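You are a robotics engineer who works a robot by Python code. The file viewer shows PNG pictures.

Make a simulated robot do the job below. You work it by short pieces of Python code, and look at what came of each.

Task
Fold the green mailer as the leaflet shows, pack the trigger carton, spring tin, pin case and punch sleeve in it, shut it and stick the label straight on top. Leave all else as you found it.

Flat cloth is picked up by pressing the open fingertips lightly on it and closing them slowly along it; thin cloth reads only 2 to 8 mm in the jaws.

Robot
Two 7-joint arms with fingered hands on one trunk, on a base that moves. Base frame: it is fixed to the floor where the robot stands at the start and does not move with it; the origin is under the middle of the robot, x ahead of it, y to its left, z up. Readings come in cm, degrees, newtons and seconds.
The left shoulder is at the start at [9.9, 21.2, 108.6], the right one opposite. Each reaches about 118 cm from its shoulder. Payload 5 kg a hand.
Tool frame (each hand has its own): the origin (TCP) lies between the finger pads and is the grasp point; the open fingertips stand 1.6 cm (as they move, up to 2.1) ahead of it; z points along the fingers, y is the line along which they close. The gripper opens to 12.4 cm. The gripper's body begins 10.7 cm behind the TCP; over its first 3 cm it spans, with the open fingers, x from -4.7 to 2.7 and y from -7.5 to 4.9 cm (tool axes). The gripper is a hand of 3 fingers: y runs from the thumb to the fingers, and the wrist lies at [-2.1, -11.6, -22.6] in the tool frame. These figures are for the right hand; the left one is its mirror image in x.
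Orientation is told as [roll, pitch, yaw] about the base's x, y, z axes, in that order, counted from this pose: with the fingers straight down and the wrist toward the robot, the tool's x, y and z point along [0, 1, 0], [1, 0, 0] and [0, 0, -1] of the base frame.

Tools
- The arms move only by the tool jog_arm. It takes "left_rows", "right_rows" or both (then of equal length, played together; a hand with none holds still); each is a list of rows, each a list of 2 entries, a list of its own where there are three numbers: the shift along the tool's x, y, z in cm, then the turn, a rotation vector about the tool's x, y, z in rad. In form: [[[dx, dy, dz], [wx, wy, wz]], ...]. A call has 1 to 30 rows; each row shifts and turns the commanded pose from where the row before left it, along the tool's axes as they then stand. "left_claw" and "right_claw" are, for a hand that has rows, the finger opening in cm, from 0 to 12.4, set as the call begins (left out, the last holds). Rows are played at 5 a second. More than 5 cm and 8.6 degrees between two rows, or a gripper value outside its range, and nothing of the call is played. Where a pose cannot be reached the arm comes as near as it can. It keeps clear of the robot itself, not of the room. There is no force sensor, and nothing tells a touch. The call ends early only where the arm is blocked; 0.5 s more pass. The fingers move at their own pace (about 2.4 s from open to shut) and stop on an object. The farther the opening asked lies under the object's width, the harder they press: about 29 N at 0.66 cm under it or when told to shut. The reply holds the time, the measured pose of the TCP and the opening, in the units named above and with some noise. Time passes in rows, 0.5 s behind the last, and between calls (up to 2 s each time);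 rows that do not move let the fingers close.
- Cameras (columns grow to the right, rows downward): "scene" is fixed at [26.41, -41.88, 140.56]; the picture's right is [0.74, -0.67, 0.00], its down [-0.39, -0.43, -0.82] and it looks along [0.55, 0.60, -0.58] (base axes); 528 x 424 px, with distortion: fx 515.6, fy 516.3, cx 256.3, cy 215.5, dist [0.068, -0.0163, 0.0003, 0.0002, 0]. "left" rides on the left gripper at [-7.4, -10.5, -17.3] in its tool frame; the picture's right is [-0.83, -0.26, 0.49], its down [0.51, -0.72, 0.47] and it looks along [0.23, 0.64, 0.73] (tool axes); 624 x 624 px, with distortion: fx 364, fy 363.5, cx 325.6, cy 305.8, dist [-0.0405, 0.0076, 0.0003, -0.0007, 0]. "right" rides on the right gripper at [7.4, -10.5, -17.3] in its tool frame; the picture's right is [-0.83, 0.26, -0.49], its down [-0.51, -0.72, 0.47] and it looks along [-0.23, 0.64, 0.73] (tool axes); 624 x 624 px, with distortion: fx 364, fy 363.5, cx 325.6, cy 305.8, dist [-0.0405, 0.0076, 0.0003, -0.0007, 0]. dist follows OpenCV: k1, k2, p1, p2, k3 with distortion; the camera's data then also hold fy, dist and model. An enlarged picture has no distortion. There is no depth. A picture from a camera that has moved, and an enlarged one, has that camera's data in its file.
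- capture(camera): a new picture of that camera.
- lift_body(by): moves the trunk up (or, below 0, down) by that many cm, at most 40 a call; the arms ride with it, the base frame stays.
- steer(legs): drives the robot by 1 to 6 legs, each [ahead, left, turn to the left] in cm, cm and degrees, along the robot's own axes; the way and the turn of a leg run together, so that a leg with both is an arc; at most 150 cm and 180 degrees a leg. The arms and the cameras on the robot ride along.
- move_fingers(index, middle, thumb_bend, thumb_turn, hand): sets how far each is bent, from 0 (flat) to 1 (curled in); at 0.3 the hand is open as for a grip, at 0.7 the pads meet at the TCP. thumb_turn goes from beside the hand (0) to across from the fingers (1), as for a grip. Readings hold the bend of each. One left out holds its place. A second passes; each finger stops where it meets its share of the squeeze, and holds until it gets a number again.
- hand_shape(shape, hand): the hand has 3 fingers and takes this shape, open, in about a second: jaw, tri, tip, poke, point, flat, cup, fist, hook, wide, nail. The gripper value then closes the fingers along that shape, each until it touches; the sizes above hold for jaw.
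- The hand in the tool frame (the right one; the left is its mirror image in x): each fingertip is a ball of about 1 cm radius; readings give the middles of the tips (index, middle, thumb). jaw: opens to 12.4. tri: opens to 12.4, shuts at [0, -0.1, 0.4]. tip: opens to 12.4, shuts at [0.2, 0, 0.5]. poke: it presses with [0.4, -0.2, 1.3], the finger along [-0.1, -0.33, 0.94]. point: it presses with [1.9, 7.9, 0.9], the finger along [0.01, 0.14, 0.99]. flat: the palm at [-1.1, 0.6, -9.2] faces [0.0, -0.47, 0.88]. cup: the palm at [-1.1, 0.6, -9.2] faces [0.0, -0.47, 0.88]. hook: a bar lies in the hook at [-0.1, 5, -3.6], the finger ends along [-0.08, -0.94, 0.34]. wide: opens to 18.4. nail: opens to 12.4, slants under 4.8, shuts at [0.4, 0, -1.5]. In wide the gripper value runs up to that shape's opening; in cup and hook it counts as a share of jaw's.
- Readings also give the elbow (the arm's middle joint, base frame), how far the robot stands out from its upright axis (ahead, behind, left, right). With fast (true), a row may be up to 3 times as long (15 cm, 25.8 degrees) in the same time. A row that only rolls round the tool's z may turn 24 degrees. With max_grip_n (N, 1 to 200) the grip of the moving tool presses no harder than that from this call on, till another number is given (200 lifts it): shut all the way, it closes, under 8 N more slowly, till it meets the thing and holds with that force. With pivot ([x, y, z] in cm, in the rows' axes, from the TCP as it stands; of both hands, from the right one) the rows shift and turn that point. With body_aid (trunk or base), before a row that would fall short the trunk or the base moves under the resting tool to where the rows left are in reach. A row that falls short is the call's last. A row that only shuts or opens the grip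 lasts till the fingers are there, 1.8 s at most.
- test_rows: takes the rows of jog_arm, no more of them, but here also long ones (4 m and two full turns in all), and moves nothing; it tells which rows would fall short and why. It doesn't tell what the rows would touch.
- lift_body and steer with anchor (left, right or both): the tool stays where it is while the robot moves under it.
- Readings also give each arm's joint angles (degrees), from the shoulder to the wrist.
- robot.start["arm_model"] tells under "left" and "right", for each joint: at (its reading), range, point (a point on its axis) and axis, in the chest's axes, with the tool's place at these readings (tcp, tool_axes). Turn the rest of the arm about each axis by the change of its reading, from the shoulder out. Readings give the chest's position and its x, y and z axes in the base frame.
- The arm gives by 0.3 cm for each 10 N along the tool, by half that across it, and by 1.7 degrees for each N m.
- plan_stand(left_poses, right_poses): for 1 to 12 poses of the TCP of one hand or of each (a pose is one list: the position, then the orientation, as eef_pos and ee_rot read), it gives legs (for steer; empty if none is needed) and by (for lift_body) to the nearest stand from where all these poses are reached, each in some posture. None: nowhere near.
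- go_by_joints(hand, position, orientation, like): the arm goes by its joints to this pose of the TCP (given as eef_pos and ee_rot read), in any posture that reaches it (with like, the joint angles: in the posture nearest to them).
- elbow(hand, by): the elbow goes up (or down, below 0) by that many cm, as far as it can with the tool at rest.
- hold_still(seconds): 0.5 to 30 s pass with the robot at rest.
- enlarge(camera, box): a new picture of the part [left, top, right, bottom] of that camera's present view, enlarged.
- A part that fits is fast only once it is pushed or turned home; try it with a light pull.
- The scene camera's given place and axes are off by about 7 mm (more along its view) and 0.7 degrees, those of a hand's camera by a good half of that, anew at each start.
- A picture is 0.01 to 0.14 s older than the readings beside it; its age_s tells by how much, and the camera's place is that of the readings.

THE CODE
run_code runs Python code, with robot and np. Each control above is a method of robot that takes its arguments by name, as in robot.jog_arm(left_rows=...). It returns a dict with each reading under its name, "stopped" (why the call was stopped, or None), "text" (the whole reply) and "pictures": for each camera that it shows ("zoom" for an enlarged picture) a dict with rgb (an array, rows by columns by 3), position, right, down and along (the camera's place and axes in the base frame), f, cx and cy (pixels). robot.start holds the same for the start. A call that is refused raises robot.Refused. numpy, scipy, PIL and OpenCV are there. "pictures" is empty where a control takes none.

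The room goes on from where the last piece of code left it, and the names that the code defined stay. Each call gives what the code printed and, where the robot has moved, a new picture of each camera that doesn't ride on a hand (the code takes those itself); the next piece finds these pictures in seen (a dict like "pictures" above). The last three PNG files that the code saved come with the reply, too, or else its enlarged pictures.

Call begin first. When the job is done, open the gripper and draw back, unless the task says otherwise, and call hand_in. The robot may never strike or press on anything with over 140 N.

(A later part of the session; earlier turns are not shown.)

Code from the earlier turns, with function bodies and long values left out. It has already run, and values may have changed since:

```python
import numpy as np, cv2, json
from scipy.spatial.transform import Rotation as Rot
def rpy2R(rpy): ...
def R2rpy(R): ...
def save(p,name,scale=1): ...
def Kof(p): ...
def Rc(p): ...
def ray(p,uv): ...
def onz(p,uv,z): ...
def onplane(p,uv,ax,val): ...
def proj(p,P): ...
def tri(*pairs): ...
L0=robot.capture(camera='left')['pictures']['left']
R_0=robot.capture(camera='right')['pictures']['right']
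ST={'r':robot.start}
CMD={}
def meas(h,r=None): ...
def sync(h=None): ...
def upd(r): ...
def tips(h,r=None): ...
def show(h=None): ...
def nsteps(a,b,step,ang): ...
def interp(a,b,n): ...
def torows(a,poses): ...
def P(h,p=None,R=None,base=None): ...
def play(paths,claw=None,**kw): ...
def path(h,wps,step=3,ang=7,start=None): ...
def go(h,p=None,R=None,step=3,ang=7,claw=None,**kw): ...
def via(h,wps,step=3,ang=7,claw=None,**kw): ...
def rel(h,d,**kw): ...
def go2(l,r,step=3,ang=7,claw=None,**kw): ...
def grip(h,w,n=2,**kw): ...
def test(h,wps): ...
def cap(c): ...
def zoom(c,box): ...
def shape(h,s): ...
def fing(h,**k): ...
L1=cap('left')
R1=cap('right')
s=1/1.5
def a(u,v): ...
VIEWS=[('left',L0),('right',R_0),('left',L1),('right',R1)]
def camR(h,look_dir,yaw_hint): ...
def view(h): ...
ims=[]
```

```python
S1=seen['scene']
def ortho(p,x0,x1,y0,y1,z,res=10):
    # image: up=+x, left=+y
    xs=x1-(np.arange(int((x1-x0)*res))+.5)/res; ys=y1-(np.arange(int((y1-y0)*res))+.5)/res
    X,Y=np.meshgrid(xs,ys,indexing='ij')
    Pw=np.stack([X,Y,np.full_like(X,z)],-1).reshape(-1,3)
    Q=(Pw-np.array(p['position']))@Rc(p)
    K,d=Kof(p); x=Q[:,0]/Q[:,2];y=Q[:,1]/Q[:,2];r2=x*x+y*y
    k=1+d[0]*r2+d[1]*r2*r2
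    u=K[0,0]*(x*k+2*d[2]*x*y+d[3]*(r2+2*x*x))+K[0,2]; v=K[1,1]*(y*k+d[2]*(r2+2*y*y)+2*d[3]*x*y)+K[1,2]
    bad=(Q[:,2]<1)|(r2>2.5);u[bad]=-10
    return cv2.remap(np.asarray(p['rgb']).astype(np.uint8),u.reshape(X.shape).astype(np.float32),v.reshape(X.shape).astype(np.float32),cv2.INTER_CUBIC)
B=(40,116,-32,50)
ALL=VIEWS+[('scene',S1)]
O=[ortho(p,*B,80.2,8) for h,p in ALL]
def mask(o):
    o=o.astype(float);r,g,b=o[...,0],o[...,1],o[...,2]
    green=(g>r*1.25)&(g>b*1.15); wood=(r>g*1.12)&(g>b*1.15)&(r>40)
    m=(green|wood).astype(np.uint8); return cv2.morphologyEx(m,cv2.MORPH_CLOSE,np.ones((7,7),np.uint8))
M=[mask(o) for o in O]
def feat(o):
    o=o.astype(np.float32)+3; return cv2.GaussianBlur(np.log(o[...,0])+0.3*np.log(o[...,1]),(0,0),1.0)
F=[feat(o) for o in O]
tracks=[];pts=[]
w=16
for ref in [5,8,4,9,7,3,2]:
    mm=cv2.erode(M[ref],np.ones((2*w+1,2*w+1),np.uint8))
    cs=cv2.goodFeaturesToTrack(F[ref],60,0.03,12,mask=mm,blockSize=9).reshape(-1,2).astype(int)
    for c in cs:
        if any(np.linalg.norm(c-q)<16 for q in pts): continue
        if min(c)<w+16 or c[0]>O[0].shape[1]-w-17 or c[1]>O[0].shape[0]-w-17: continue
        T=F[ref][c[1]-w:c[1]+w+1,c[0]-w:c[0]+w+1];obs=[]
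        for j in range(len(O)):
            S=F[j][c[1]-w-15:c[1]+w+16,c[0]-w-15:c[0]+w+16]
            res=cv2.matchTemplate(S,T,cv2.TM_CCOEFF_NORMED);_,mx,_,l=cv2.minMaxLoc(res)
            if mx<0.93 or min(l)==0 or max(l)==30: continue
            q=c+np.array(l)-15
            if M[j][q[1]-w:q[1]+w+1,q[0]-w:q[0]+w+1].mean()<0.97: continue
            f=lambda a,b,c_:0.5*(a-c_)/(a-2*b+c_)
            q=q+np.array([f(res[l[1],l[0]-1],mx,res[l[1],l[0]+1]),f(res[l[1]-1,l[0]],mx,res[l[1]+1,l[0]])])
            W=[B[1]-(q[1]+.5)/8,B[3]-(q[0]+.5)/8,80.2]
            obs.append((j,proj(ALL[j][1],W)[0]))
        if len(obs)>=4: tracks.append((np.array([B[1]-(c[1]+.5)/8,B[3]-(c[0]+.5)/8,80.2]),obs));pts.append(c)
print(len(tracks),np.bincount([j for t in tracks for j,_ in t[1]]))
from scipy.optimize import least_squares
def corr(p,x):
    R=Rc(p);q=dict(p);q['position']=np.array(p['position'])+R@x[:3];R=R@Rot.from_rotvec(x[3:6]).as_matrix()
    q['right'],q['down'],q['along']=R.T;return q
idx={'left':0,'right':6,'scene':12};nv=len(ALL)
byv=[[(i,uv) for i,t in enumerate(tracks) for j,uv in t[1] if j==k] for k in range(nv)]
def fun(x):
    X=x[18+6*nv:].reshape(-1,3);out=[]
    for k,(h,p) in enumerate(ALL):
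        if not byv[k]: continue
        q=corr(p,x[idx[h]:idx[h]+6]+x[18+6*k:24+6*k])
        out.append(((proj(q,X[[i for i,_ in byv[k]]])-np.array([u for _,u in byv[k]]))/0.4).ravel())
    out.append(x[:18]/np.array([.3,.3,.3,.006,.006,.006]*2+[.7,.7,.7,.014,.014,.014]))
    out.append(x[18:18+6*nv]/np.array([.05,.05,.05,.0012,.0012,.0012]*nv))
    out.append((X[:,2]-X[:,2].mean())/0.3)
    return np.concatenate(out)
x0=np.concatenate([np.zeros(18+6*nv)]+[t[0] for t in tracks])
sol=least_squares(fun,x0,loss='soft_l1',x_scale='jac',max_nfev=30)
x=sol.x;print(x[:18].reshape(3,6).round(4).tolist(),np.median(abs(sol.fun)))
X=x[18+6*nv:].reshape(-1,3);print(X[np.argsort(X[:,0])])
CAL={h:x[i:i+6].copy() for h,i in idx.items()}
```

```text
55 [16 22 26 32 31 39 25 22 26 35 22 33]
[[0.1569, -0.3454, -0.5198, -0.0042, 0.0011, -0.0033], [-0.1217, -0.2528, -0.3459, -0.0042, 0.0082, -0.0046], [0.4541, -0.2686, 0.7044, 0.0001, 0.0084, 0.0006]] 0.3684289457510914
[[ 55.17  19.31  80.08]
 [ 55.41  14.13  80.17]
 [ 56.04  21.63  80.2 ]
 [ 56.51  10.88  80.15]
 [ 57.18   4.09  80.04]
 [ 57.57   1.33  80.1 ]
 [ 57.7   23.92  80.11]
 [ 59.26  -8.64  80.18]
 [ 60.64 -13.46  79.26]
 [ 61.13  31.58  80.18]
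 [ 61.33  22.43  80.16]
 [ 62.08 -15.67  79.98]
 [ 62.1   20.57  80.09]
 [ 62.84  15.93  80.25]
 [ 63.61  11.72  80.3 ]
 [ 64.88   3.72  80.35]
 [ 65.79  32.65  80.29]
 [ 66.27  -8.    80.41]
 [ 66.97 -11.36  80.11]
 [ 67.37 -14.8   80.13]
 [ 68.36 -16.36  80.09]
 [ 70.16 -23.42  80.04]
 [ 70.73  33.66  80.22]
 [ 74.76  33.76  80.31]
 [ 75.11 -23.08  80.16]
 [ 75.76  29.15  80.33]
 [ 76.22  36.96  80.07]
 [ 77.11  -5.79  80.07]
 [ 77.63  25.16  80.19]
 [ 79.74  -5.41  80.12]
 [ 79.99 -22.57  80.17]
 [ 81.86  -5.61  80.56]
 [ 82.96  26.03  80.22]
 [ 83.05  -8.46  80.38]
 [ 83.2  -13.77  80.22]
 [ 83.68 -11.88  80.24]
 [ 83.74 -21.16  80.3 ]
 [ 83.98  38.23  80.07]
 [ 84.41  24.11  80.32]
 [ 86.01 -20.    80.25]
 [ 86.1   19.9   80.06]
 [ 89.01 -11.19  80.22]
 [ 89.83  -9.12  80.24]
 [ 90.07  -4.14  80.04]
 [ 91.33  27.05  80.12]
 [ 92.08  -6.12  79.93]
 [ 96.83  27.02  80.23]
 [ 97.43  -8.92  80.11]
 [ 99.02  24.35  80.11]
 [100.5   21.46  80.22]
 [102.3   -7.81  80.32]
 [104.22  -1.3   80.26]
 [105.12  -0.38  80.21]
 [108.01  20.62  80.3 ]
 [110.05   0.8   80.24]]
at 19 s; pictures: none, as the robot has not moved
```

```python
_cap=cap;_zoom=zoom
def cap(c):
    p=corr(robot.capture(camera=c)['pictures'][c],CAL[c]); return p
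def zoom(c,box):
    full=robot.capture(camera=c)['pictures'][c]
    z=robot.enlarge(camera=c,box=[int(b) for b in box])['pictures']['zoom']
    fc=corr(full,CAL[c]); D=Rc(fc)@Rc(full).T
    q=dict(z);q['position']=np.array(z['position'])+fc['position']-np.array(full['position']);q['right'],q['down'],q['along']=(D@Rc(z)).T
    return q
ALLc=[(h,corr(p,CAL[h]+x[18+6*k:24+6*k])) for k,(h,p) in enumerate(ALL)]
CAL['scene']=CAL['scene']+x[18+6*11:24+6*11]
def gridimg(o,B,res,st=5):
    o=o.copy();x0,x1,y0,y1=B
    ov=o.copy()
    for xx in range(int(np.ceil(x0/st)*st),int(x1)+1,st):
        r=int(round((x1-xx)*res-.5));cv2.line(ov,(0,r),(o.shape[1],r),(255,255,255),1)
    for yy in range(int(np.ceil(y0/st)*st),int(y1)+1,st):
        c=int(round((y1-yy)*res-.5));cv2.line(ov,(c,0),(c,o.shape[0]),(255,255,255),1)
    o=cv2.addWeighted(o,.82,ov,.18,0)
    for xx in range(int(np.ceil(x0/st)*st),int(x1)+1,st):
        cv2.putText(o,str(xx),(2,int((x1-xx)*res)-2),0,.45,(255,255,0),1)
    for yy in range(int(np.ceil(y0/st)*st),int(y1)+1,st):
        cv2.putText(o,str(yy),(int((y1-yy)*res)+2,12),0,.45,(255,255,0),1)
    return o
def bright(o,g=1.6): return np.clip(np.asarray(o).astype(float)*g,0,255).astype(np.uint8)
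B=(42,117,-32,43)
Os=[ortho(p,*B,80.25,16) for h,p in ALLc]
st=np.array([np.where(mask(o)[...,None]>0,o,np.nan) for o in Os])
import warnings;warnings.simplefilter('ignore')
med=np.nan_to_num(np.nanmedian(st,0)).astype(np.uint8)
save(gridimg(bright(med,1.8),B,16),'a.png')
print(robot.enlarge(camera='scene',box=[110,190,270,350])['pictures']['zoom'].keys())
save(bright(zoom('scene',[110,190,270,350])['rgb']),'b.png',1.8)
save(bright(zoom('scene',[220,280,430,420])['rgb']),'c.png',1.8)
```

```text
dict_keys(['position', 'right', 'down', 'along', 'f', 'cx', 'cy', 'age_s', 'rgb'])
at 19 s; pictures: a.png, b.png, c.png
```

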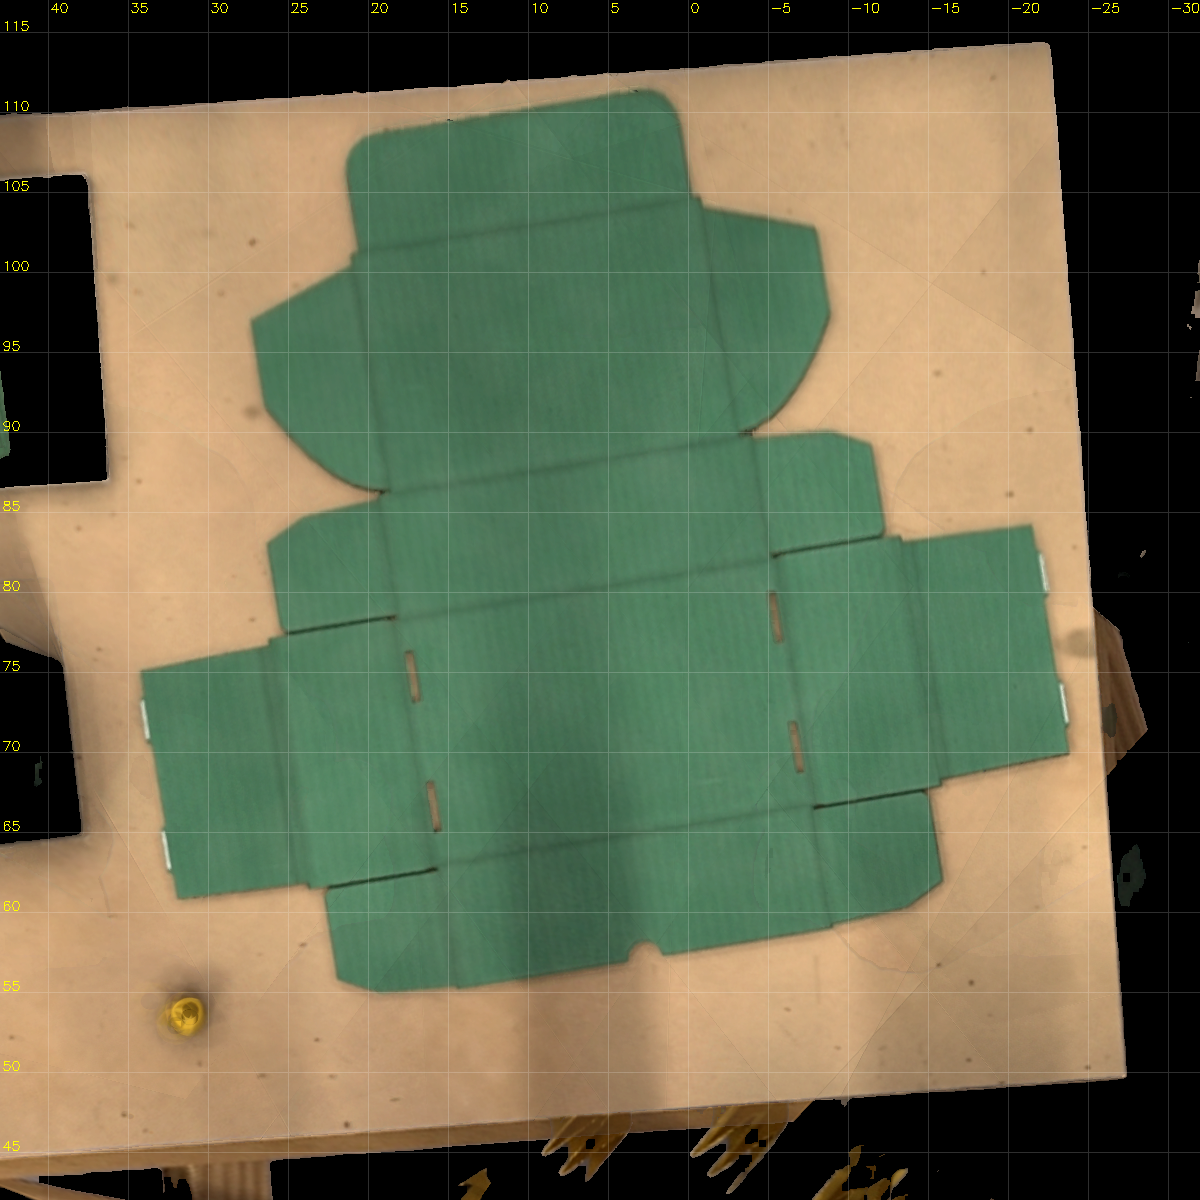

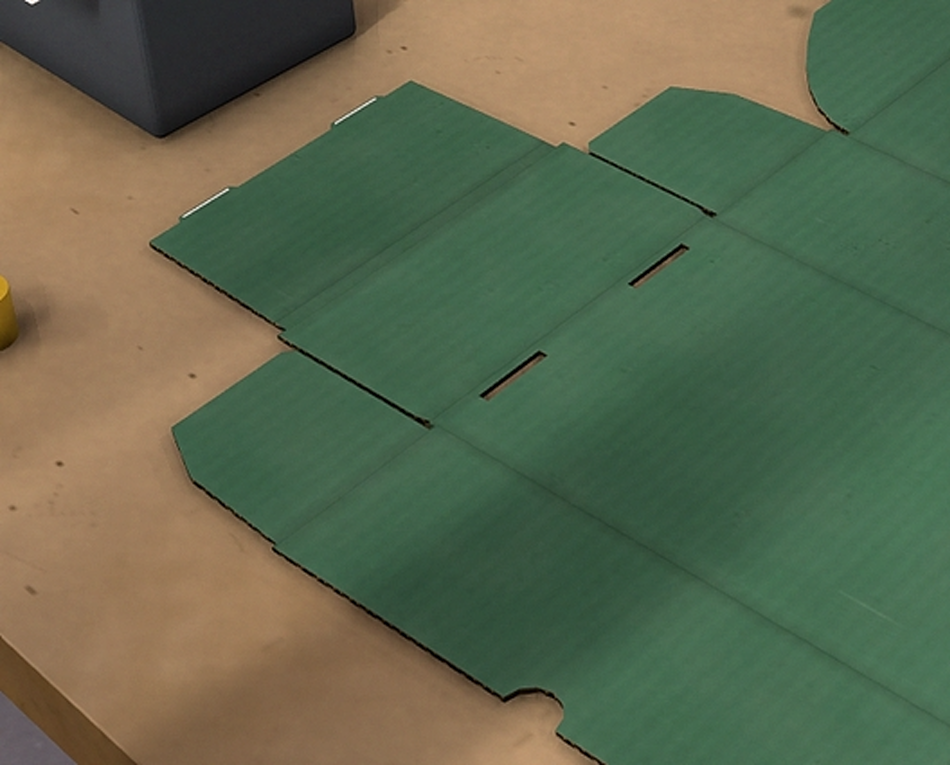

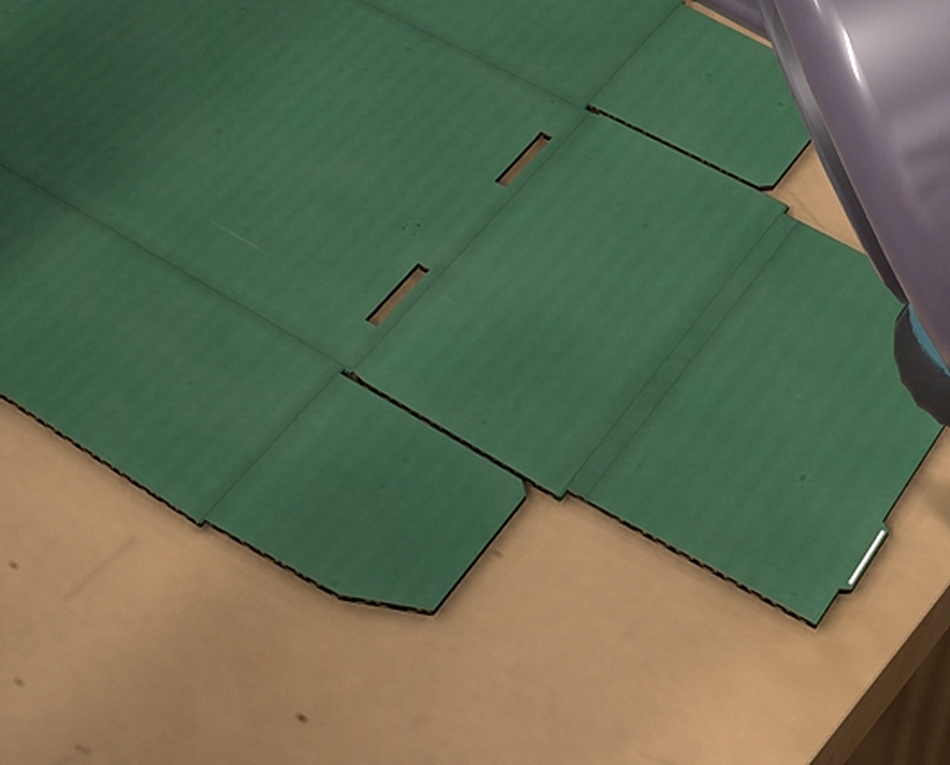

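```python
BOX={'c':np.array([72.5,5.15,80.0]),'a':9.3}
def BR(): return Rot.from_euler('z',BOX['a'],degrees=True).as_matrix()
def W(u,v=None,w=None):
    q=np.array(u,float) if v is None else np.array([u,v,w],float)
    return BOX['c']+q@BR().T
def Bx(p): return (np.array(p,float)-BOX['c'])@BR()
def tobox(p):
    q=dict(p);q['position']=Bx(p['position']);q['right'],q['down'],q['along']=(BR().T@Rc(p)).T;return q
Bb=(-18,41,-31,31)
Os=[ortho(tobox(p),*Bb,0.25,20) for h,p in ALLc]
st=np.array([np.where(mask(o)[...,None]>0,o,np.nan) for o in Os])
med=np.nan_to_num(np.nanmedian(st,0)).astype(np.uint8)
save(gridimg(bright(med,1.8),Bb,20,2),'a.png')
print('wall right',onz(R1,(562/1.5,750/1.5),0),onz(R1,(520/1.5,930/1.5),0),onz(R1,(420/1.5,562/1.5),0))
shape('left','nail')
Rv=Rot.from_euler('z',-42,degrees=True).as_matrix()@rpy2R([-25,0,0])
print(R2rpy(Rv));test('left',[([66,4,100],Rv)])
go('left',[66,4,100],Rv,claw=12.4);show('left')
ims=[]
for wd in [12.4,8,4.8,2.5,0.5]:
    grip('left',wd,4);print(wd,ST['r']['left_gripper_width'],ST['r']['left_bend'],ST['r']['left_fingertips'])
    c=proj(cap('scene'),CMD['left'][0]-CMD['left'][1][:,2]*4)[0]
    ims.append(zoom('scene',[c[0]-85,c[1]-70,c[0]+85,c[1]+66])['rgb'])
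ims.append(ims[0]*0)
save(bright(np.vstack([np.hstack(ims[:3]),np.hstack(ims[3:])])),'b.png')
```

```text
wall right [  88.03 -101.82    0.  ] [ 49.52 -99.08   0.  ] [116.8  -47.51   0.  ]
[-25.   0. -42.]
every row is in reach
left fingertips at the last pose, as now bent (base frame): [[70.9, -0.9, 99.7], [67.9, 7.0, 104.7], [60.5, 8.5, 99.9]]
left t 23.2 pos [65.92  3.88 99.99] rpy [-24.8, -0.1, -42.2] w 11.69 err [-0.08 -0.12 -0.01] [ 0.1 -0.2 -0.2] 
   J [117.9, 50.0, -65.4, 114.1, 98.5, -65.6, 29.3] elb [42.89, 55.84, 105.08] bend [0.3, 0.93, 0.35, 0.97]
12.4 11.69 [0.3, 0.93, 0.35, 0.97] [[-0.06, 7.08, 0.24], [1.39, -0.37, -5.61], [-0.01, -7.19, 0.18]]
8 7.99 [0.43, 0.93, 0.45, 0.99] [[0.02, 5.04, 0.51], [1.39, -0.37, -5.61], [0.06, -5.03, 0.34]]
4.8 4.85 [0.64, 0.93, 0.44, 1.0] [[-0.28, 3.35, -1.36], [1.39, -0.37, -5.61], [-0.3, -3.45, -1.58]]
2.5 2.62 [0.72, 0.93, 0.5, 1.0] [[-0.46, 2.24, -1.48], [1.39, -0.37, -5.61], [-0.23, -2.45, -1.59]]
0.5 0.43 [0.74, 0.93, 0.51, 1.0] [[-0.55, 1.25, -1.36], [1.37, -0.41, -5.67], [-0.31, -1.26, -1.59]]
at 32 s; pictures: scene, a.png, b.png
```

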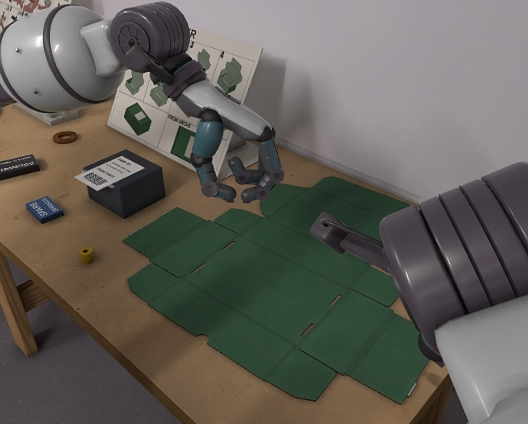

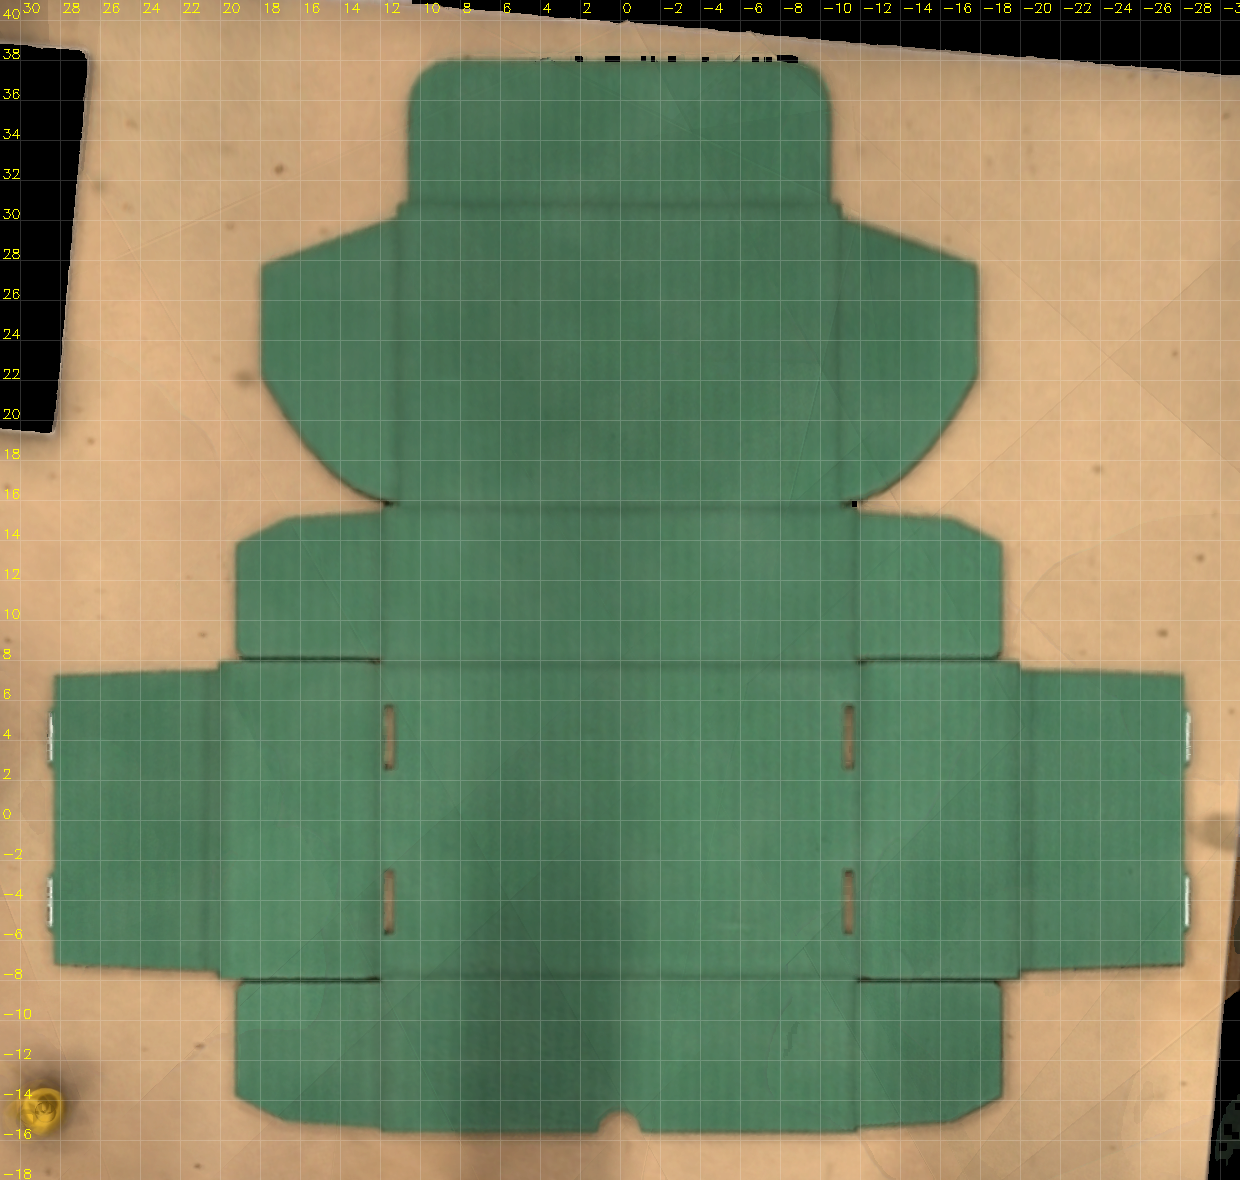

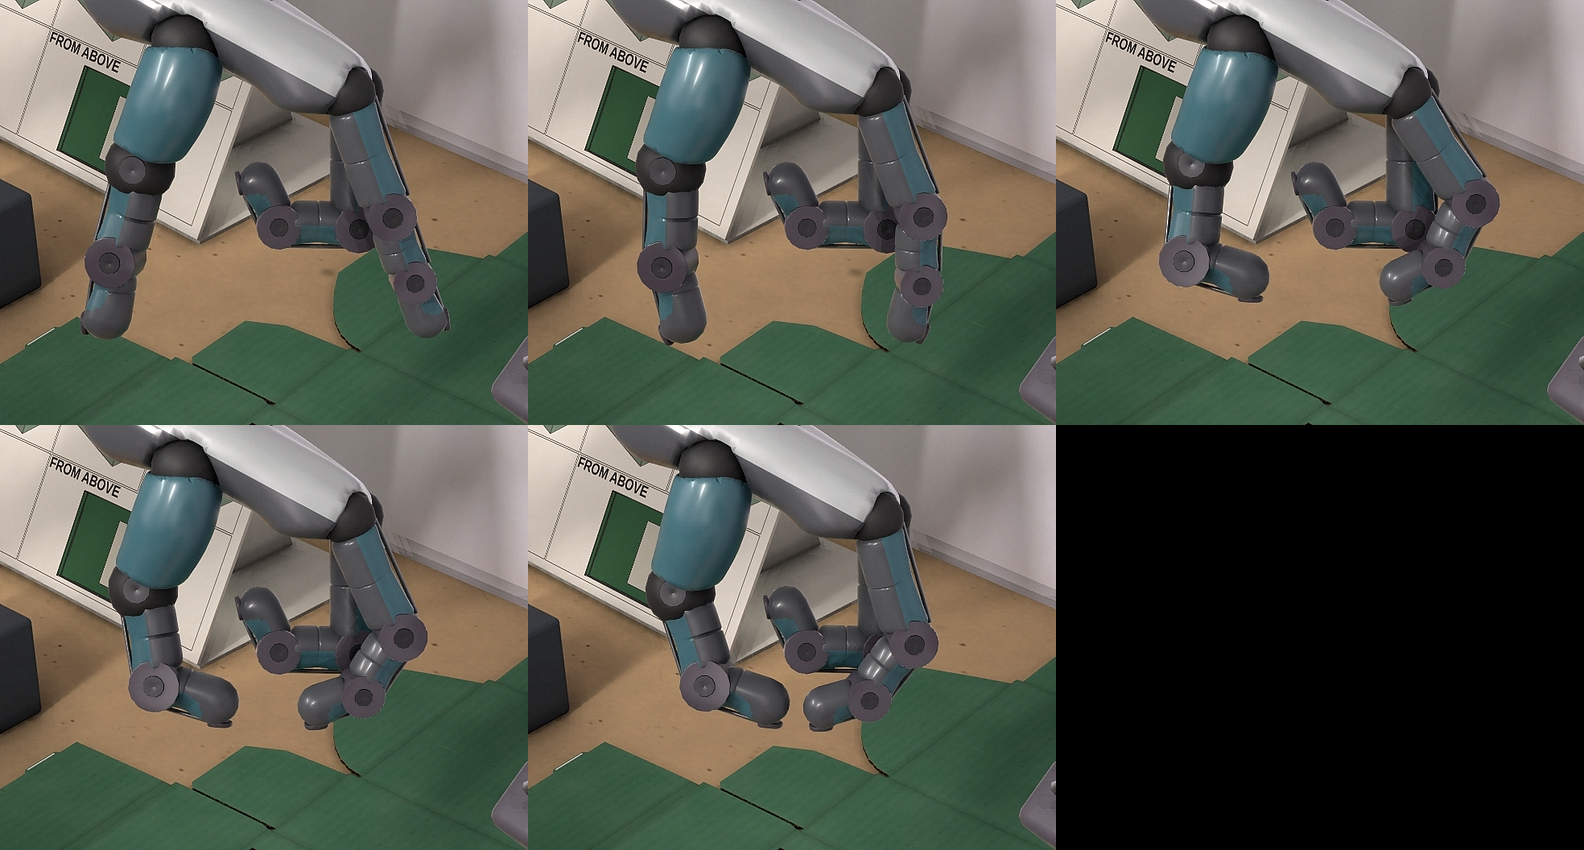

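```python
BOX['c']=W(0,0.08,0)
ims=[]
def snap(label):
    r=ST['r'];print(label,r['left_gripper_width'],r['left_bend'],r['left_fingertips'])
    s=cap('scene');c=proj(s,CMD['left'][0]-CMD['left'][1][:,2]*6)[0]
    z=zoom('scene',[c[0]-105,c[1]-90,c[0]+105,c[1]+78]);im=bright(z['rgb']).copy()
    p,R=meas('left')
    for yy in range(-10,15,5):
        for zz in range(-20,5,5):
            q=proj(z,p+R@[0,yy,zz])[0];cv2.circle(im,(int(q[0]),int(q[1])),2,(255,255,0) if (yy or zz) else (255,0,0),-1)
    for t in tips('left'):
        q=proj(z,t)[0];cv2.circle(im,(int(q[0]),int(q[1])),2,(0,255,255),-1)
    cv2.putText(im,label,(5,410),0,.7,(255,255,255),2);ims.append(im)
grip('left',4.6,4);snap('nail4.6')
fing('left',index=0.0);fing('left',index=0.0);snap('nail idx0')
fing('left',index=1.0);fing('left',index=1.0);snap('nail idx1')
for s_ in ['poke','point','flat','hook','jaw']:
    shape('left',s_);snap(s_)
grip('left',0,3);snap('jaw shut')
save(np.vstack([np.hstack(ims[i:i+3]) for i in (0,3,6)]),'b.png')
```

```text
nail4.6 4.6 [0.65, 0.93, 0.46, 1.0] [[-0.24, 3.28, -1.51], [1.37, -0.41, -5.67], [-0.19, -3.4, -1.61]]
nail idx0 12.73 [0.1, 0.93, 0.4, 0.99] [[-1.47, 10.68, -2.19], [1.37, -0.41, -5.67], [-0.16, -3.37, -1.6]]
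nail idx1 1.72 [0.76, 0.93, 0.45, 1.0] [[-0.94, -0.34, -0.93], [1.37, -0.41, -5.67], [-0.16, -3.37, -1.6]]
poke 0.0 [0.66, 0.9, 1.0, 0.91] [[-0.31, 0.78, 0.56], [1.31, -0.42, -4.97], [-1.6, -0.11, -4.34]]
point 0.0 [0.25, 0.99, 1.0, 0.66] [[-1.9, 8.17, -0.2], [1.4, -0.97, -6.7], [-2.41, 3.98, -3.24]]
flat 11.9 [0.03, 0.04, 0.33, 0.22] [[-1.61, 11.46, -2.59], [1.5, 12.48, -1.77], [-5.12, 6.91, -5.85]]
hook 3.98 [0.58, 0.5, 0.76, 0.16] [[-1.15, 4.29, -2.02], [1.52, 4.92, -1.13], [-6.0, 6.13, -5.19]]
jaw 11.83 [0.32, 0.31, 0.32, 0.93] [[-0.81, 6.75, 0.59], [1.59, 7.03, 0.49], [-0.96, -6.36, 0.49]]
jaw shut 0.0 [0.71, 0.72, 0.71, 1.0] [[-0.73, 0.48, 0.53], [1.62, 0.13, 0.34], [0.14, -0.65, 0.24]]
at 50 s; pictures: scene, b.png
```

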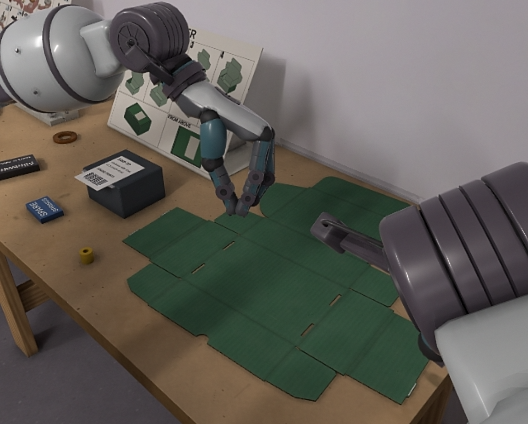

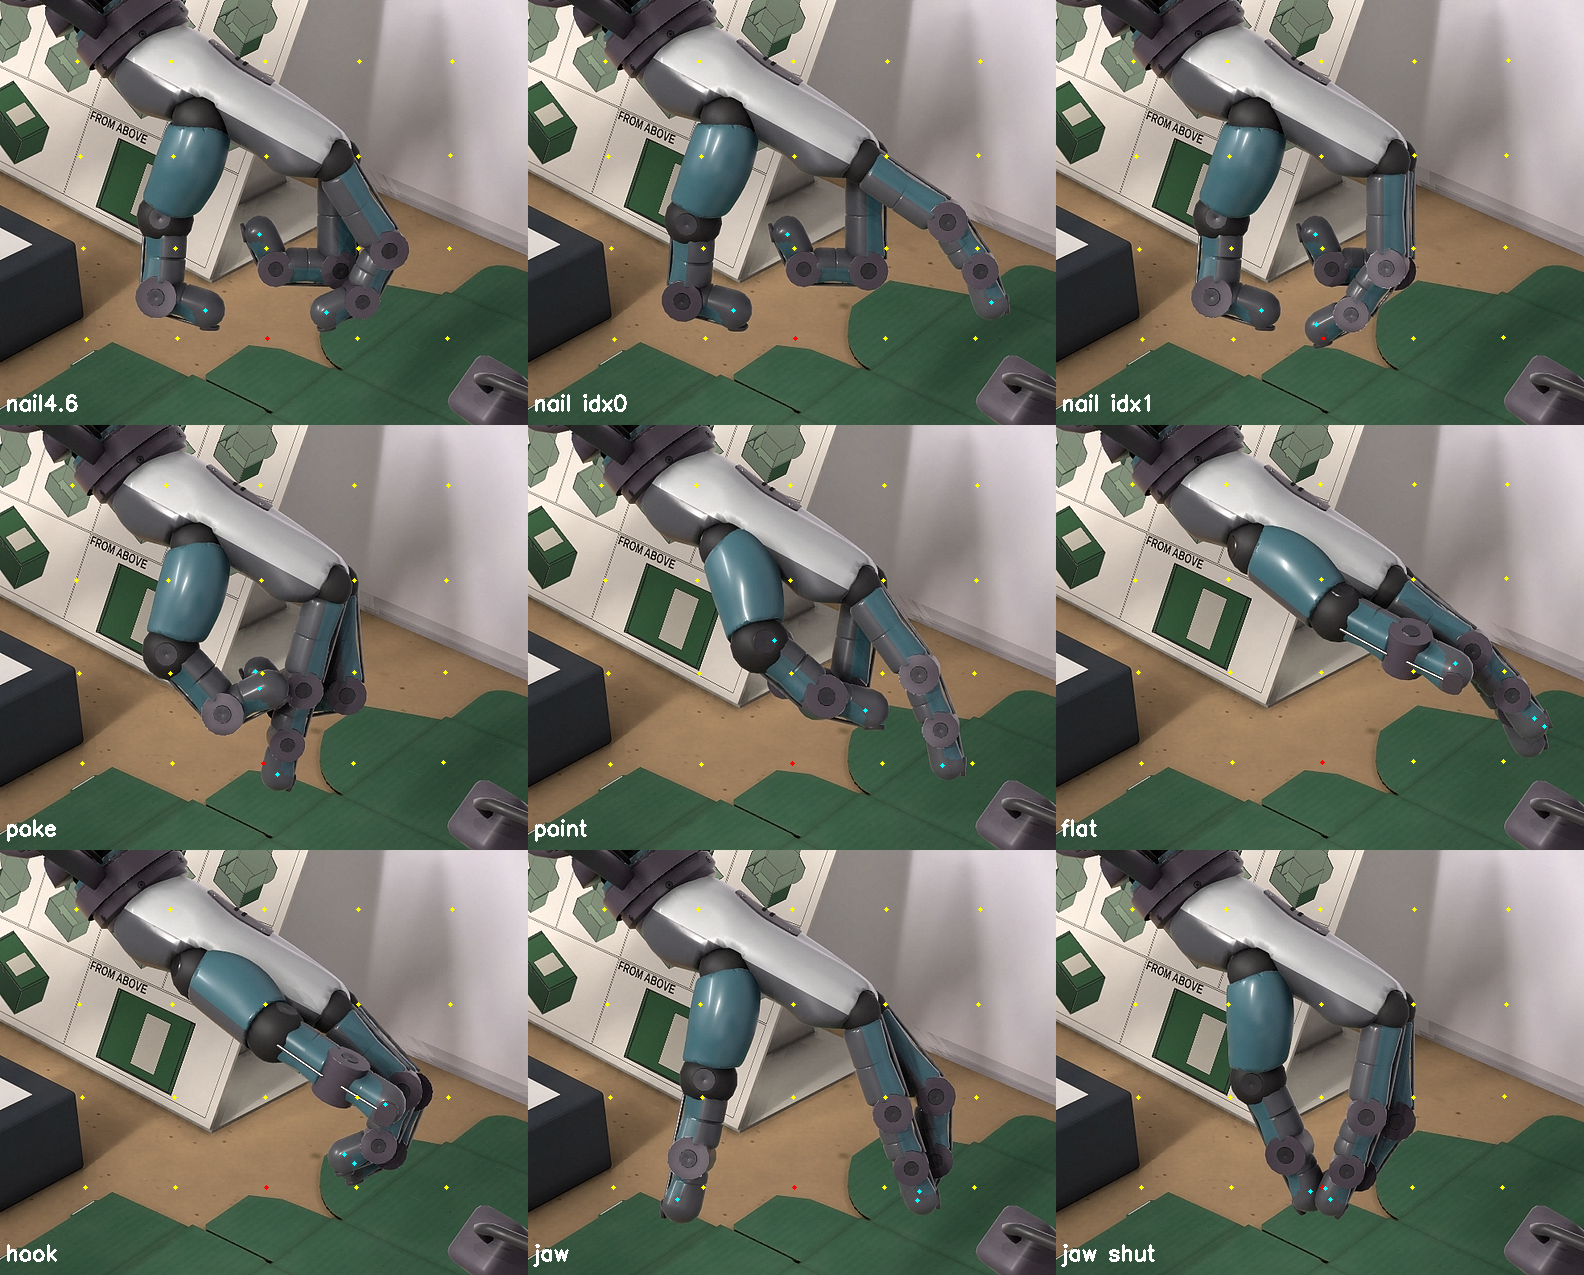

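```python
def Rb(yaw=0,pitch=0,roll=0): return BR()@rpy2R([roll,pitch,yaw])
def at(q,X,R): return (np.array(X,float)-R@np.array(q,float),R)
def ft(h,i): return np.array(ST['r'][h+'_fingertips'][i],float)
def scoop(h):
    shape(h,'nail');grip(h,4.6,5);fing(h,index=0.0,middle=0.0);fing(h,index=0.0,middle=0.0)
    print(ST['r'][h+'_bend'],ST['r'][h+'_fingertips'])
def report(h): print(h,'tips(box)',Bx(tips(h)).round(2).tolist(),'err',(meas(h)[0]-CMD[h][0]).round(2),'ft',ST['r'][h+'_fingertips'])
go('left',W(-16,8,14),Rb(0,-4));scoop('left');shape('right','poke');show()
for yw in [0,30,45,60,90]:
    print(yw);test('right',[at(ft('right',0),W(0,-7,12),Rb(yw,0)),at(ft('right',0),W(0,-7,1),Rb(yw,0))])
for yw in [0,-20]:
    print(yw);test('left',[at(ft('left',2),W(-17,6,1),Rb(yw,-4)),at(ft('left',2),W(-8,6,6),Rb(yw,-4)),at(ft('left',2),W(-3,6,5),Rb(yw,-4))])
```

```text
[0.1, 0.42, 0.45, 1.0] [[-1.53, 10.68, -2.06], [1.42, 5.66, -0.43], [-0.37, -3.46, -1.58]]
left t 59.2 pos [56.08 10.05 94.31] rpy [-0.9, -3.1, 6.3] w 13.9 err [ 0.68 -0.49  0.31] [-1.   0.8 -3.1] 
   J [127.5, 49.1, -78.1, 143.8, 60.8, -102.1, 95.1] elb [43.59, 55.15, 110.4] bend [0.0, 0.13, 0.37, 1.0]
right t 59.2 pos [ 61.81 -32.16 100.11] rpy [0.0, -0.1, 0.0] w 0.0 err [-0.19 -0.16  0.11] [-0.  -0.1  0. ] 
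   J [137.9, 78.3, -82.1, 131.3, -105.1, 80.9, -126.1] elb [22.88, -67.19, 111.94] bend [0.67, 0.9, 1.0, 0.91]
0
every row is in reach
right fingertips at the last pose, as now bent (base frame): [[73.5, -1.7, 81.0], [72.7, -3.6, 86.7], [72.5, -0.8, 86.0]]
30
every row is in reach
right fingertips at the last pose, as now bent (base frame): [[73.5, -1.7, 81.0], [73.8, -3.7, 86.7], [72.1, -1.4, 86.0]]
45
every row is in reach
right fingertips at the last pose, as now bent (base frame): [[73.6, -1.7, 81.0], [74.3, -3.6, 86.7], [72.1, -1.8, 86.0]]
60
right hand would fall short: row 1, 2 (row 1: joint 7 at its end (1 is at the shoulder); short by 6.0 cm and 14.0 degrees; another posture of the arm reaches the last pose; with body_aid the robot looks for a place from which the rows are in reach)
right fingertips at the last pose, as now bent (base frame): [[73.6, -1.7, 81.0], [74.7, -3.3, 86.7], [72.2, -2.1, 86.0]]
90
right hand would fall short: row 1, 2 (row 1: joint 7 at its end (1 is at the shoulder); short by 16.1 cm and 49.0 degrees; another posture of the arm reaches the last pose; with body_aid the robot looks for a place from which the rows are in reach)
right fingertips at the last pose, as now bent (base frame): [[73.5, -1.7, 81.0], [75.4, -2.5, 86.7], [72.6, -2.7, 86.0]]
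0
every row is in reach
left fingertips at the last pose, as now bent (base frame): [[84.3, 9.9, 87.5], [83.0, 12.9, 85.3], [69.1, 9.5, 85.3]]
-20
every row is in reach
left fingertips at the last pose, as now bent (base frame): [[83.6, 4.7, 87.6], [83.4, 7.9, 85.4], [69.1, 9.5, 85.3]]
at 59 s; pictures: scene
```

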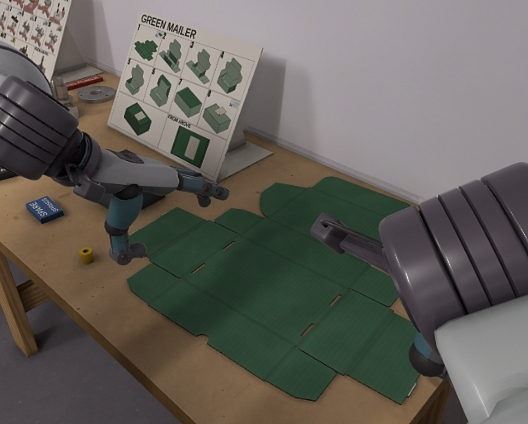

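```python
go('left',W(-8,18,22),Rb(-15,-4));show('left')
r=upd(robot.lift_body(by=15));sync();print(r['text'])
AM=robot.start['arm_model']
def chest(r=None):
    r=r or ST['r'];return np.array(r['chest position'],float),np.array(r['chest axes'],float).T
def FK(h,q,ch=None,full=False):
    m=AM[h];cp,cR=ch or chest()
    R=np.eye(3);t=np.zeros(3);pts=[];axs=[]
    for i in range(7):
        a=np.array(m['axis'][i]);a=a/np.linalg.norm(a);p=np.array(m['point'][i])
        pts.append(cp+cR@(R@p+t));axs.append(cR@R@a)
        th=np.radians(q[i]-m['at'][i]);K=np.array([[0,-a[2],a[1]],[a[2],0,-a[0]],[-a[1],a[0],0]]);Ri=np.eye(3)+np.sin(th)*K+(1-np.cos(th))*K@K
        t=R@(p-Ri@p)+t;R=R@Ri
    pos=cp+cR@(R@np.array(m['tcp'])+t);Rt=cR@R@np.array(m['tool_axes']).T
    return (pos,Rt,np.array(pts),np.array(axs)) if full else (pos,Rt)
for h in ['left','right']:
    p,R,pts,axs=FK(h,ST['r'][h+'_joint angles'],full=True);print(p-meas(h)[0],R2rpy(R));print(pts);print((pts[4:]-p)@R)
```

```text
left t 61.0 pos [ 62.91  21.03 102.32] rpy [-1.4, -3.3, -8.7] w 13.89 err [ 1.23 -0.67  0.32] [-1.3  0.9 -3.1] 
   J [129.9, 66.4, -70.1, 132.4, 73.5, -83.2, 57.6] elb [32.24, 63.73, 110.67] bend [0.0, 0.0, 0.37, 1.0]
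time_s: 63.4
left_eef_pos: [63.02, 21.1, 117.04]
left_ee_rot: [-1.3, -2.9, -8.6]
left_gripper_width: 13.89
left_shape: fingers
left_bend: [0.0, 0.0, 0.37, 1.0]
left_fingertips: [[-1.59, 11.9, -3.03], [1.47, 13.14, -2.44], [-0.37, -3.46, -1.58]]
left_joint angles: [97.8, 56.8, -42.2, 128.7, 67.2, -96.6, 50.8]
left_elbow: [34.74, 59.68, 115.97]
right_eef_pos: [61.95, -31.91, 114.91]
right_ee_rot: [0.3, -0.1, 0.0]
right_gripper_width: 0.0
right_shape: poke
right_bend: [0.7, 0.93, 1.0, 1.0]
right_fingertips: [[0.46, 0.21, 0.35], [-1.29, -0.33, -5.6], [0.79, -0.42, -5.02]]
right_joint angles: [97.6, 71.3, -45.5, 127.7, -109.2, 90.6, -130.3]
right_elbow: [24.76, -65.63, 119.21]
trunk travel left (down, up): [-42.5, 13.9]
robot x, y, heading: [0.04, 0.14, 0.2]
stands out: [77.6, 26.2, 69.2, 74.8]
chest position: [5.57, 0.08, 123.92]
chest axes: [[0.8831, 0.0001, -0.4693], [0.0, 1.0, 0.0001], [0.4693, -0.0001, 0.8831]]
[-0.15  0.04 -0.1 ] [-1.43 -2.82 -8.59]
[[  7.34  12.87 122.98]
 [  7.34  21.25 122.98]
 [ 14.71  33.26 120.27]
 [ 34.74  59.96 115.75]
 [ 42.03  50.03 123.55]
 [ 50.74  25.7  138.84]
 [ 54.21  25.06 134.62]]
[[ 25.25 -24.56  -8.46]
 [  2.13 -11.59 -22.56]
 [  2.13  -8.27 -18.17]]
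[-0.17 -0.05  0.07] [ 0.31 -0.04 -0.03]
[[  7.34 -12.72 122.98]
 [  7.34 -21.09 122.98]
 [ 11.64 -34.69 121.38]
 [ 24.87 -65.58 119.14]
 [ 34.86 -57.04 125.44]
 [ 50.19 -34.2  137.5 ]
 [ 53.51 -34.18 133.12]]
[[-25.04 -26.9  -10.61]
 [ -2.13 -11.58 -22.55]
 [ -2.13  -8.26 -18.16]]
at 63 s; pictures: scene
```

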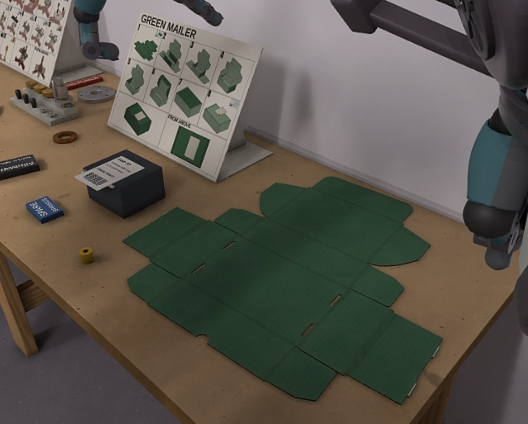

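```python
KEYS=('time_s','left_','right_','trunk travel','robot x','stands out','chest ','left joints allow','right joints allow')
def upd(r):
    if 'left_eef_pos' in r: ST['r']=r
    if r.get('stopped'): print('STOPPED:',r['stopped'])
    ex=[l for l in r['text'].split('\n') if l.strip() and not l.startswith(KEYS)]
    if ex: print('NOTE:',ex)
    return r
r=upd(robot.steer(legs=[[-5,-7.5,9.1]]));sync();print(r['robot x, y, heading'],r['chest position'])
show()
p,R=at([0,0,0],W(-10,-25,30),Rb(20,0))
r=upd(robot.go_by_joints(hand='right',position=p.tolist(),orientation=R2rpy(R).tolist(),like=[90,60,-35,125,65,-92,30]));sync('right');show('right')
s=cap('scene');print(Bx(tips('left')),proj(s,tips('left')))
save(cap('right'),'r.png')
```

```text
[-4.19, -7.78, 9.2] [1.32, -6.69, 123.79]
left t 64.9 pos [ 54.5   23.22 116.96] rpy [-1.4, -3.1, 0.7] w 13.89 err [0. 0. 0.] [0. 0. 0.] 
   J [97.9, 56.9, -42.2, 128.8, 67.0, -96.5, 50.7] elb [20.29, 56.86, 115.83] bend [0.0, 0.0, 0.37, 1.0]
right t 64.9 pos [ 61.91 -29.5  115.02] rpy [0.2, -0.1, 9.2] w 0.0 err [0. 0. 0.] [0. 0. 0.] 
   J [97.7, 71.2, -45.6, 127.7, -109.3, 90.7, -130.3] elb [30.56, -68.53, 118.94] bend [0.7, 0.93, 1.0, 1.0]
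right t 72.2 pos [ 66.65 -20.98 109.93] rpy [0.0, 0.0, 29.3] w 0.0 err [0. 0. 0.] [0. 0. 0.] 
   J [90.7, 58.8, -43.0, 120.2, 68.6, -85.5, 31.2] elb [37.84, -62.7, 112.79] bend [0.7, 0.93, 1.0, 1.0]
[[ -3.5   17.25  40.81]
 [ -1.79  20.07  40.22]
 [-18.41  20.7   38.51]] [[151.28  22.32]
 [147.07  20.51]
 [ 43.01  61.94]]
at 72 s; pictures: scene, r.png
```

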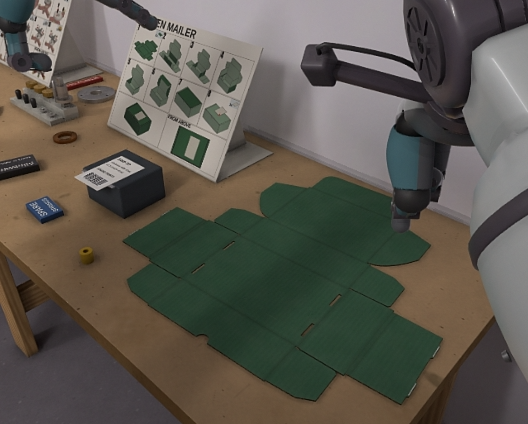

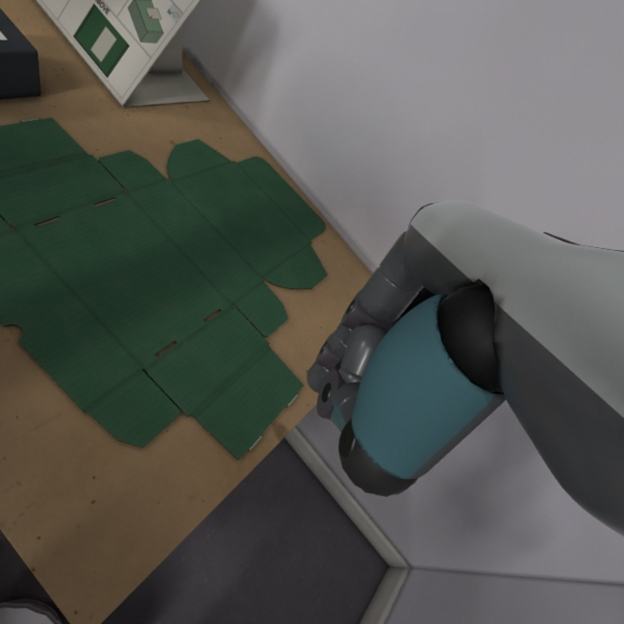

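```python
def Hrot(p,ax,deg):
    T=np.eye(4);R=Rot.from_rotvec(np.array(ax,float)*np.radians(deg)).as_matrix();T[:3,:3]=R;T[:3,3]=np.array(p)-R@np.array(p,float);return T
ANG=dict(F=0,B=0,lid=0,tuck=0,eFL=0,eFR=0,eBL=0,eBR=0,wL=0,wR=0,sL=0,sR=0,aL=0,aR=0,iL=0,iR=0)
HZ=0.1
def frames(A):
    T={'base':np.eye(4)}
    T['F']=Hrot([-7.75,0,HZ],[0,1,0],A['F']);T['B']=Hrot([7.75,0,HZ],[0,-1,0],A['B'])
    T['lid']=T['B']@Hrot([15.58,0,HZ],[0,-1,0],A['lid']);T['tuck']=T['lid']@Hrot([30.8,0,HZ],[0,-1,0],A['tuck'])
    for n,s in (('L',1),('R',-1)):
        T['eF'+n]=T['F']@Hrot([0,s*11.8,HZ],[s,0,0],A['eF'+n]);T['eB'+n]=T['B']@Hrot([0,s*11.8,HZ],[s,0,0],A['eB'+n])
        T['w'+n]=T['lid']@Hrot([0,s*11,HZ],[s,0,0],A['w'+n])
        T['s'+n]=Hrot([0,s*12.0,HZ],[s,0,0],A['s'+n]);T['a'+n]=T['s'+n]@Hrot([0,s*19.95,HZ],[s,0,0],A['a'+n]);T['i'+n]=T['a'+n]@Hrot([0,s*20.6,HZ],[s,0,0],A['i'+n])
    return T
POLY={'base':[(-7.75,-12),(-7.75,12),(7.75,12),(7.75,-12)],'F':[(-7.75,-11.9),(-7.75,11.9),(-15.62,11.9),(-15.62,-11.9)],
'B':[(7.75,-11.9),(7.75,11.9),(15.58,11.9),(15.58,-11.9)],'lid':[(15.58,-11.05),(15.58,11.05),(30.8,11.05),(30.8,-11.05)],
'tuck':[(30.8,-10.55),(30.8,10.55),(36,10.55),(37.5,10),(38.05,8.5),(38.05,-8.5),(37.5,-10),(36,-10.55)]}
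for n,s in (('L',1),('R',-1)):
    ear=[(8.15,11.8),(8.15,18.8),(8.5,19.15),(13.8,19.15),(15.05,16.6),(15.35,11.8)]
    POLY['eB'+n]=[(u,s*v) for u,v in ear];POLY['eF'+n]=[(-u,s*v) for u,v in ear]
    POLY['w'+n]=[(u,s*v) for u,v in [(15.9,11),(16.3,13),(17.5,14.6),(19.5,16.3),(22.2,17.87),(27.7,17.87),(30.15,11)]]
    POLY['s'+n]=[(u,s*v) for u,v in [(-7.92,12),(7.92,12),(7.92,19.95),(-7.92,19.95)]]
    POLY['a'+n]=[(u,s*v) for u,v in [(-7.5,19.95),(7.5,19.95),(7.5,20.6),(-7.5,20.6)]]
    POLY['i'+n]=[(u,s*v) for u,v in [(-7.5,20.6),(7.5,20.6),(7.25,28.25),(5.5,28.25),(5.4,28.55),(2.8,28.55),(2.7,28.25),(-2.7,28.25),(-2.8,28.55),(-5.4,28.55),(-5.5,28.25),(-7.25,28.25)]]
def mp(name,u,v,w=0.1,A=None):
    return (frames({**ANG,**(A or {})})[name]@np.array([u,v,w,1.]))[:3]
def overlay(p,A=None,names=None,scale=1.5,g=1.5,col=(255,255,0)):
    T=frames({**ANG,**(A or {})});im=cv2.resize(bright(p['rgb'],g),None,fx=scale,fy=scale,interpolation=cv2.INTER_CUBIC)
    for k in (names if names is not None else POLY):
        q=np.array([[u,v,0.15,1] for u,v in POLY[k]]);q=W((q@T[k].T)[:,:3])
        for a_,b_ in zip(q,np.roll(q,-1,0)):
            n=max(2,int(np.linalg.norm(a_-b_)/0.5));pts=np.linspace(a_,b_,n)
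            Q=(pts-p['position'])@Rc(p);ok=(Q[:,2]>2)&(np.hypot(Q[:,0],Q[:,1])<1.5*Q[:,2])
            if ok.any():
                for uv in (proj(p,pts[ok])+.5)*scale-.5: cv2.circle(im,(int(round(uv[0])),int(round(uv[1]))),1,col,-1)
    return im
def resync(h):
    rs=[upd(robot.hold_still(seconds=0.5)) for _ in range(2)]
    CMD[h]=(np.mean([meas(h,r)[0] for r in rs],0),Rot.from_matrix([meas(h,r)[1] for r in rs]).mean().as_matrix())
RH=Rb(55,0)
go('right',*at(ft('right',0),W(0,-8,10),RH));show('right');report('right')
save(overlay(cap('right')),'r.png')
go('right',*at(ft('right',0),W(0,-8,2),RH));report('right')
q0=ft('right',0)
for hgt in [1.6,1.4,1.2,1.0,0.8]:
    go('right',*at(q0,W(0,-8,hgt),RH));print(hgt);report('right')
```

```text
right t 74.8 pos [74.09 -3.   90.43] rpy [-0.2, 0.0, 64.4] w 0.0 err [-0.01  0.05  0.08] [-0.1 -0.2  0.1] 
   J [84.3, 37.2, -54.0, 96.5, 69.4, -68.8, -8.1] elb [44.42, -48.41, 102.5] bend [0.7, 0.93, 1.0, 1.0]
right tips(box) [[-0.0, -7.95, 10.08], [1.08, -9.43, 16.12], [-0.65, -8.26, 15.45]] err [-0.01  0.05  0.08] ft [[0.46, 0.21, 0.35], [-1.3, -0.39, -5.69], [0.79, -0.42, -5.02]]
right tips(box) [[0.18, -8.16, 2.11], [1.28, -9.64, 8.15], [-0.45, -8.47, 7.48]] err [ 0.21 -0.13  0.11] ft [[0.46, 0.21, 0.35], [-1.3, -0.39, -5.69], [0.79, -0.42, -5.02]]
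1.6
right tips(box) [[0.12, -7.94, 1.66], [1.22, -9.42, 7.7], [-0.52, -8.25, 7.03]] err [0.11 0.08 0.06] ft [[0.46, 0.21, 0.35], [-1.3, -0.39, -5.69], [0.79, -0.42, -5.02]]
1.4
right tips(box) [[-0.01, -8.12, 1.52], [1.08, -9.6, 7.56], [-0.65, -8.43, 6.89]] err [ 0.01 -0.12  0.12] ft [[0.46, 0.21, 0.35], [-1.3, -0.39, -5.69], [0.79, -0.42, -5.02]]
1.2
right tips(box) [[0.04, -8.07, 1.51], [1.12, -9.56, 7.55], [-0.61, -8.39, 6.88]] err [ 0.05 -0.07  0.31] ft [[0.46, 0.21, 0.35], [-1.3, -0.39, -5.69], [0.79, -0.42, -5.02]]
1.0
right tips(box) [[0.18, -8.02, 1.52], [1.24, -9.44, 7.53], [-0.49, -8.27, 6.86]] err [0.15 0.08 0.49] ft [[0.4, 0.16, 0.32], [-1.3, -0.39, -5.69], [0.79, -0.42, -5.02]]
0.8
right tips(box) [[0.01, -8.1, 1.4], [1.26, -9.44, 7.5], [-0.47, -8.26, 6.83]] err [0.17 0.1  0.66] ft [[0.5, -0.04, 0.41], [-1.3, -0.39, -5.69], [0.79, -0.42, -5.02]]
at 79 s; pictures: scene, r.png
```

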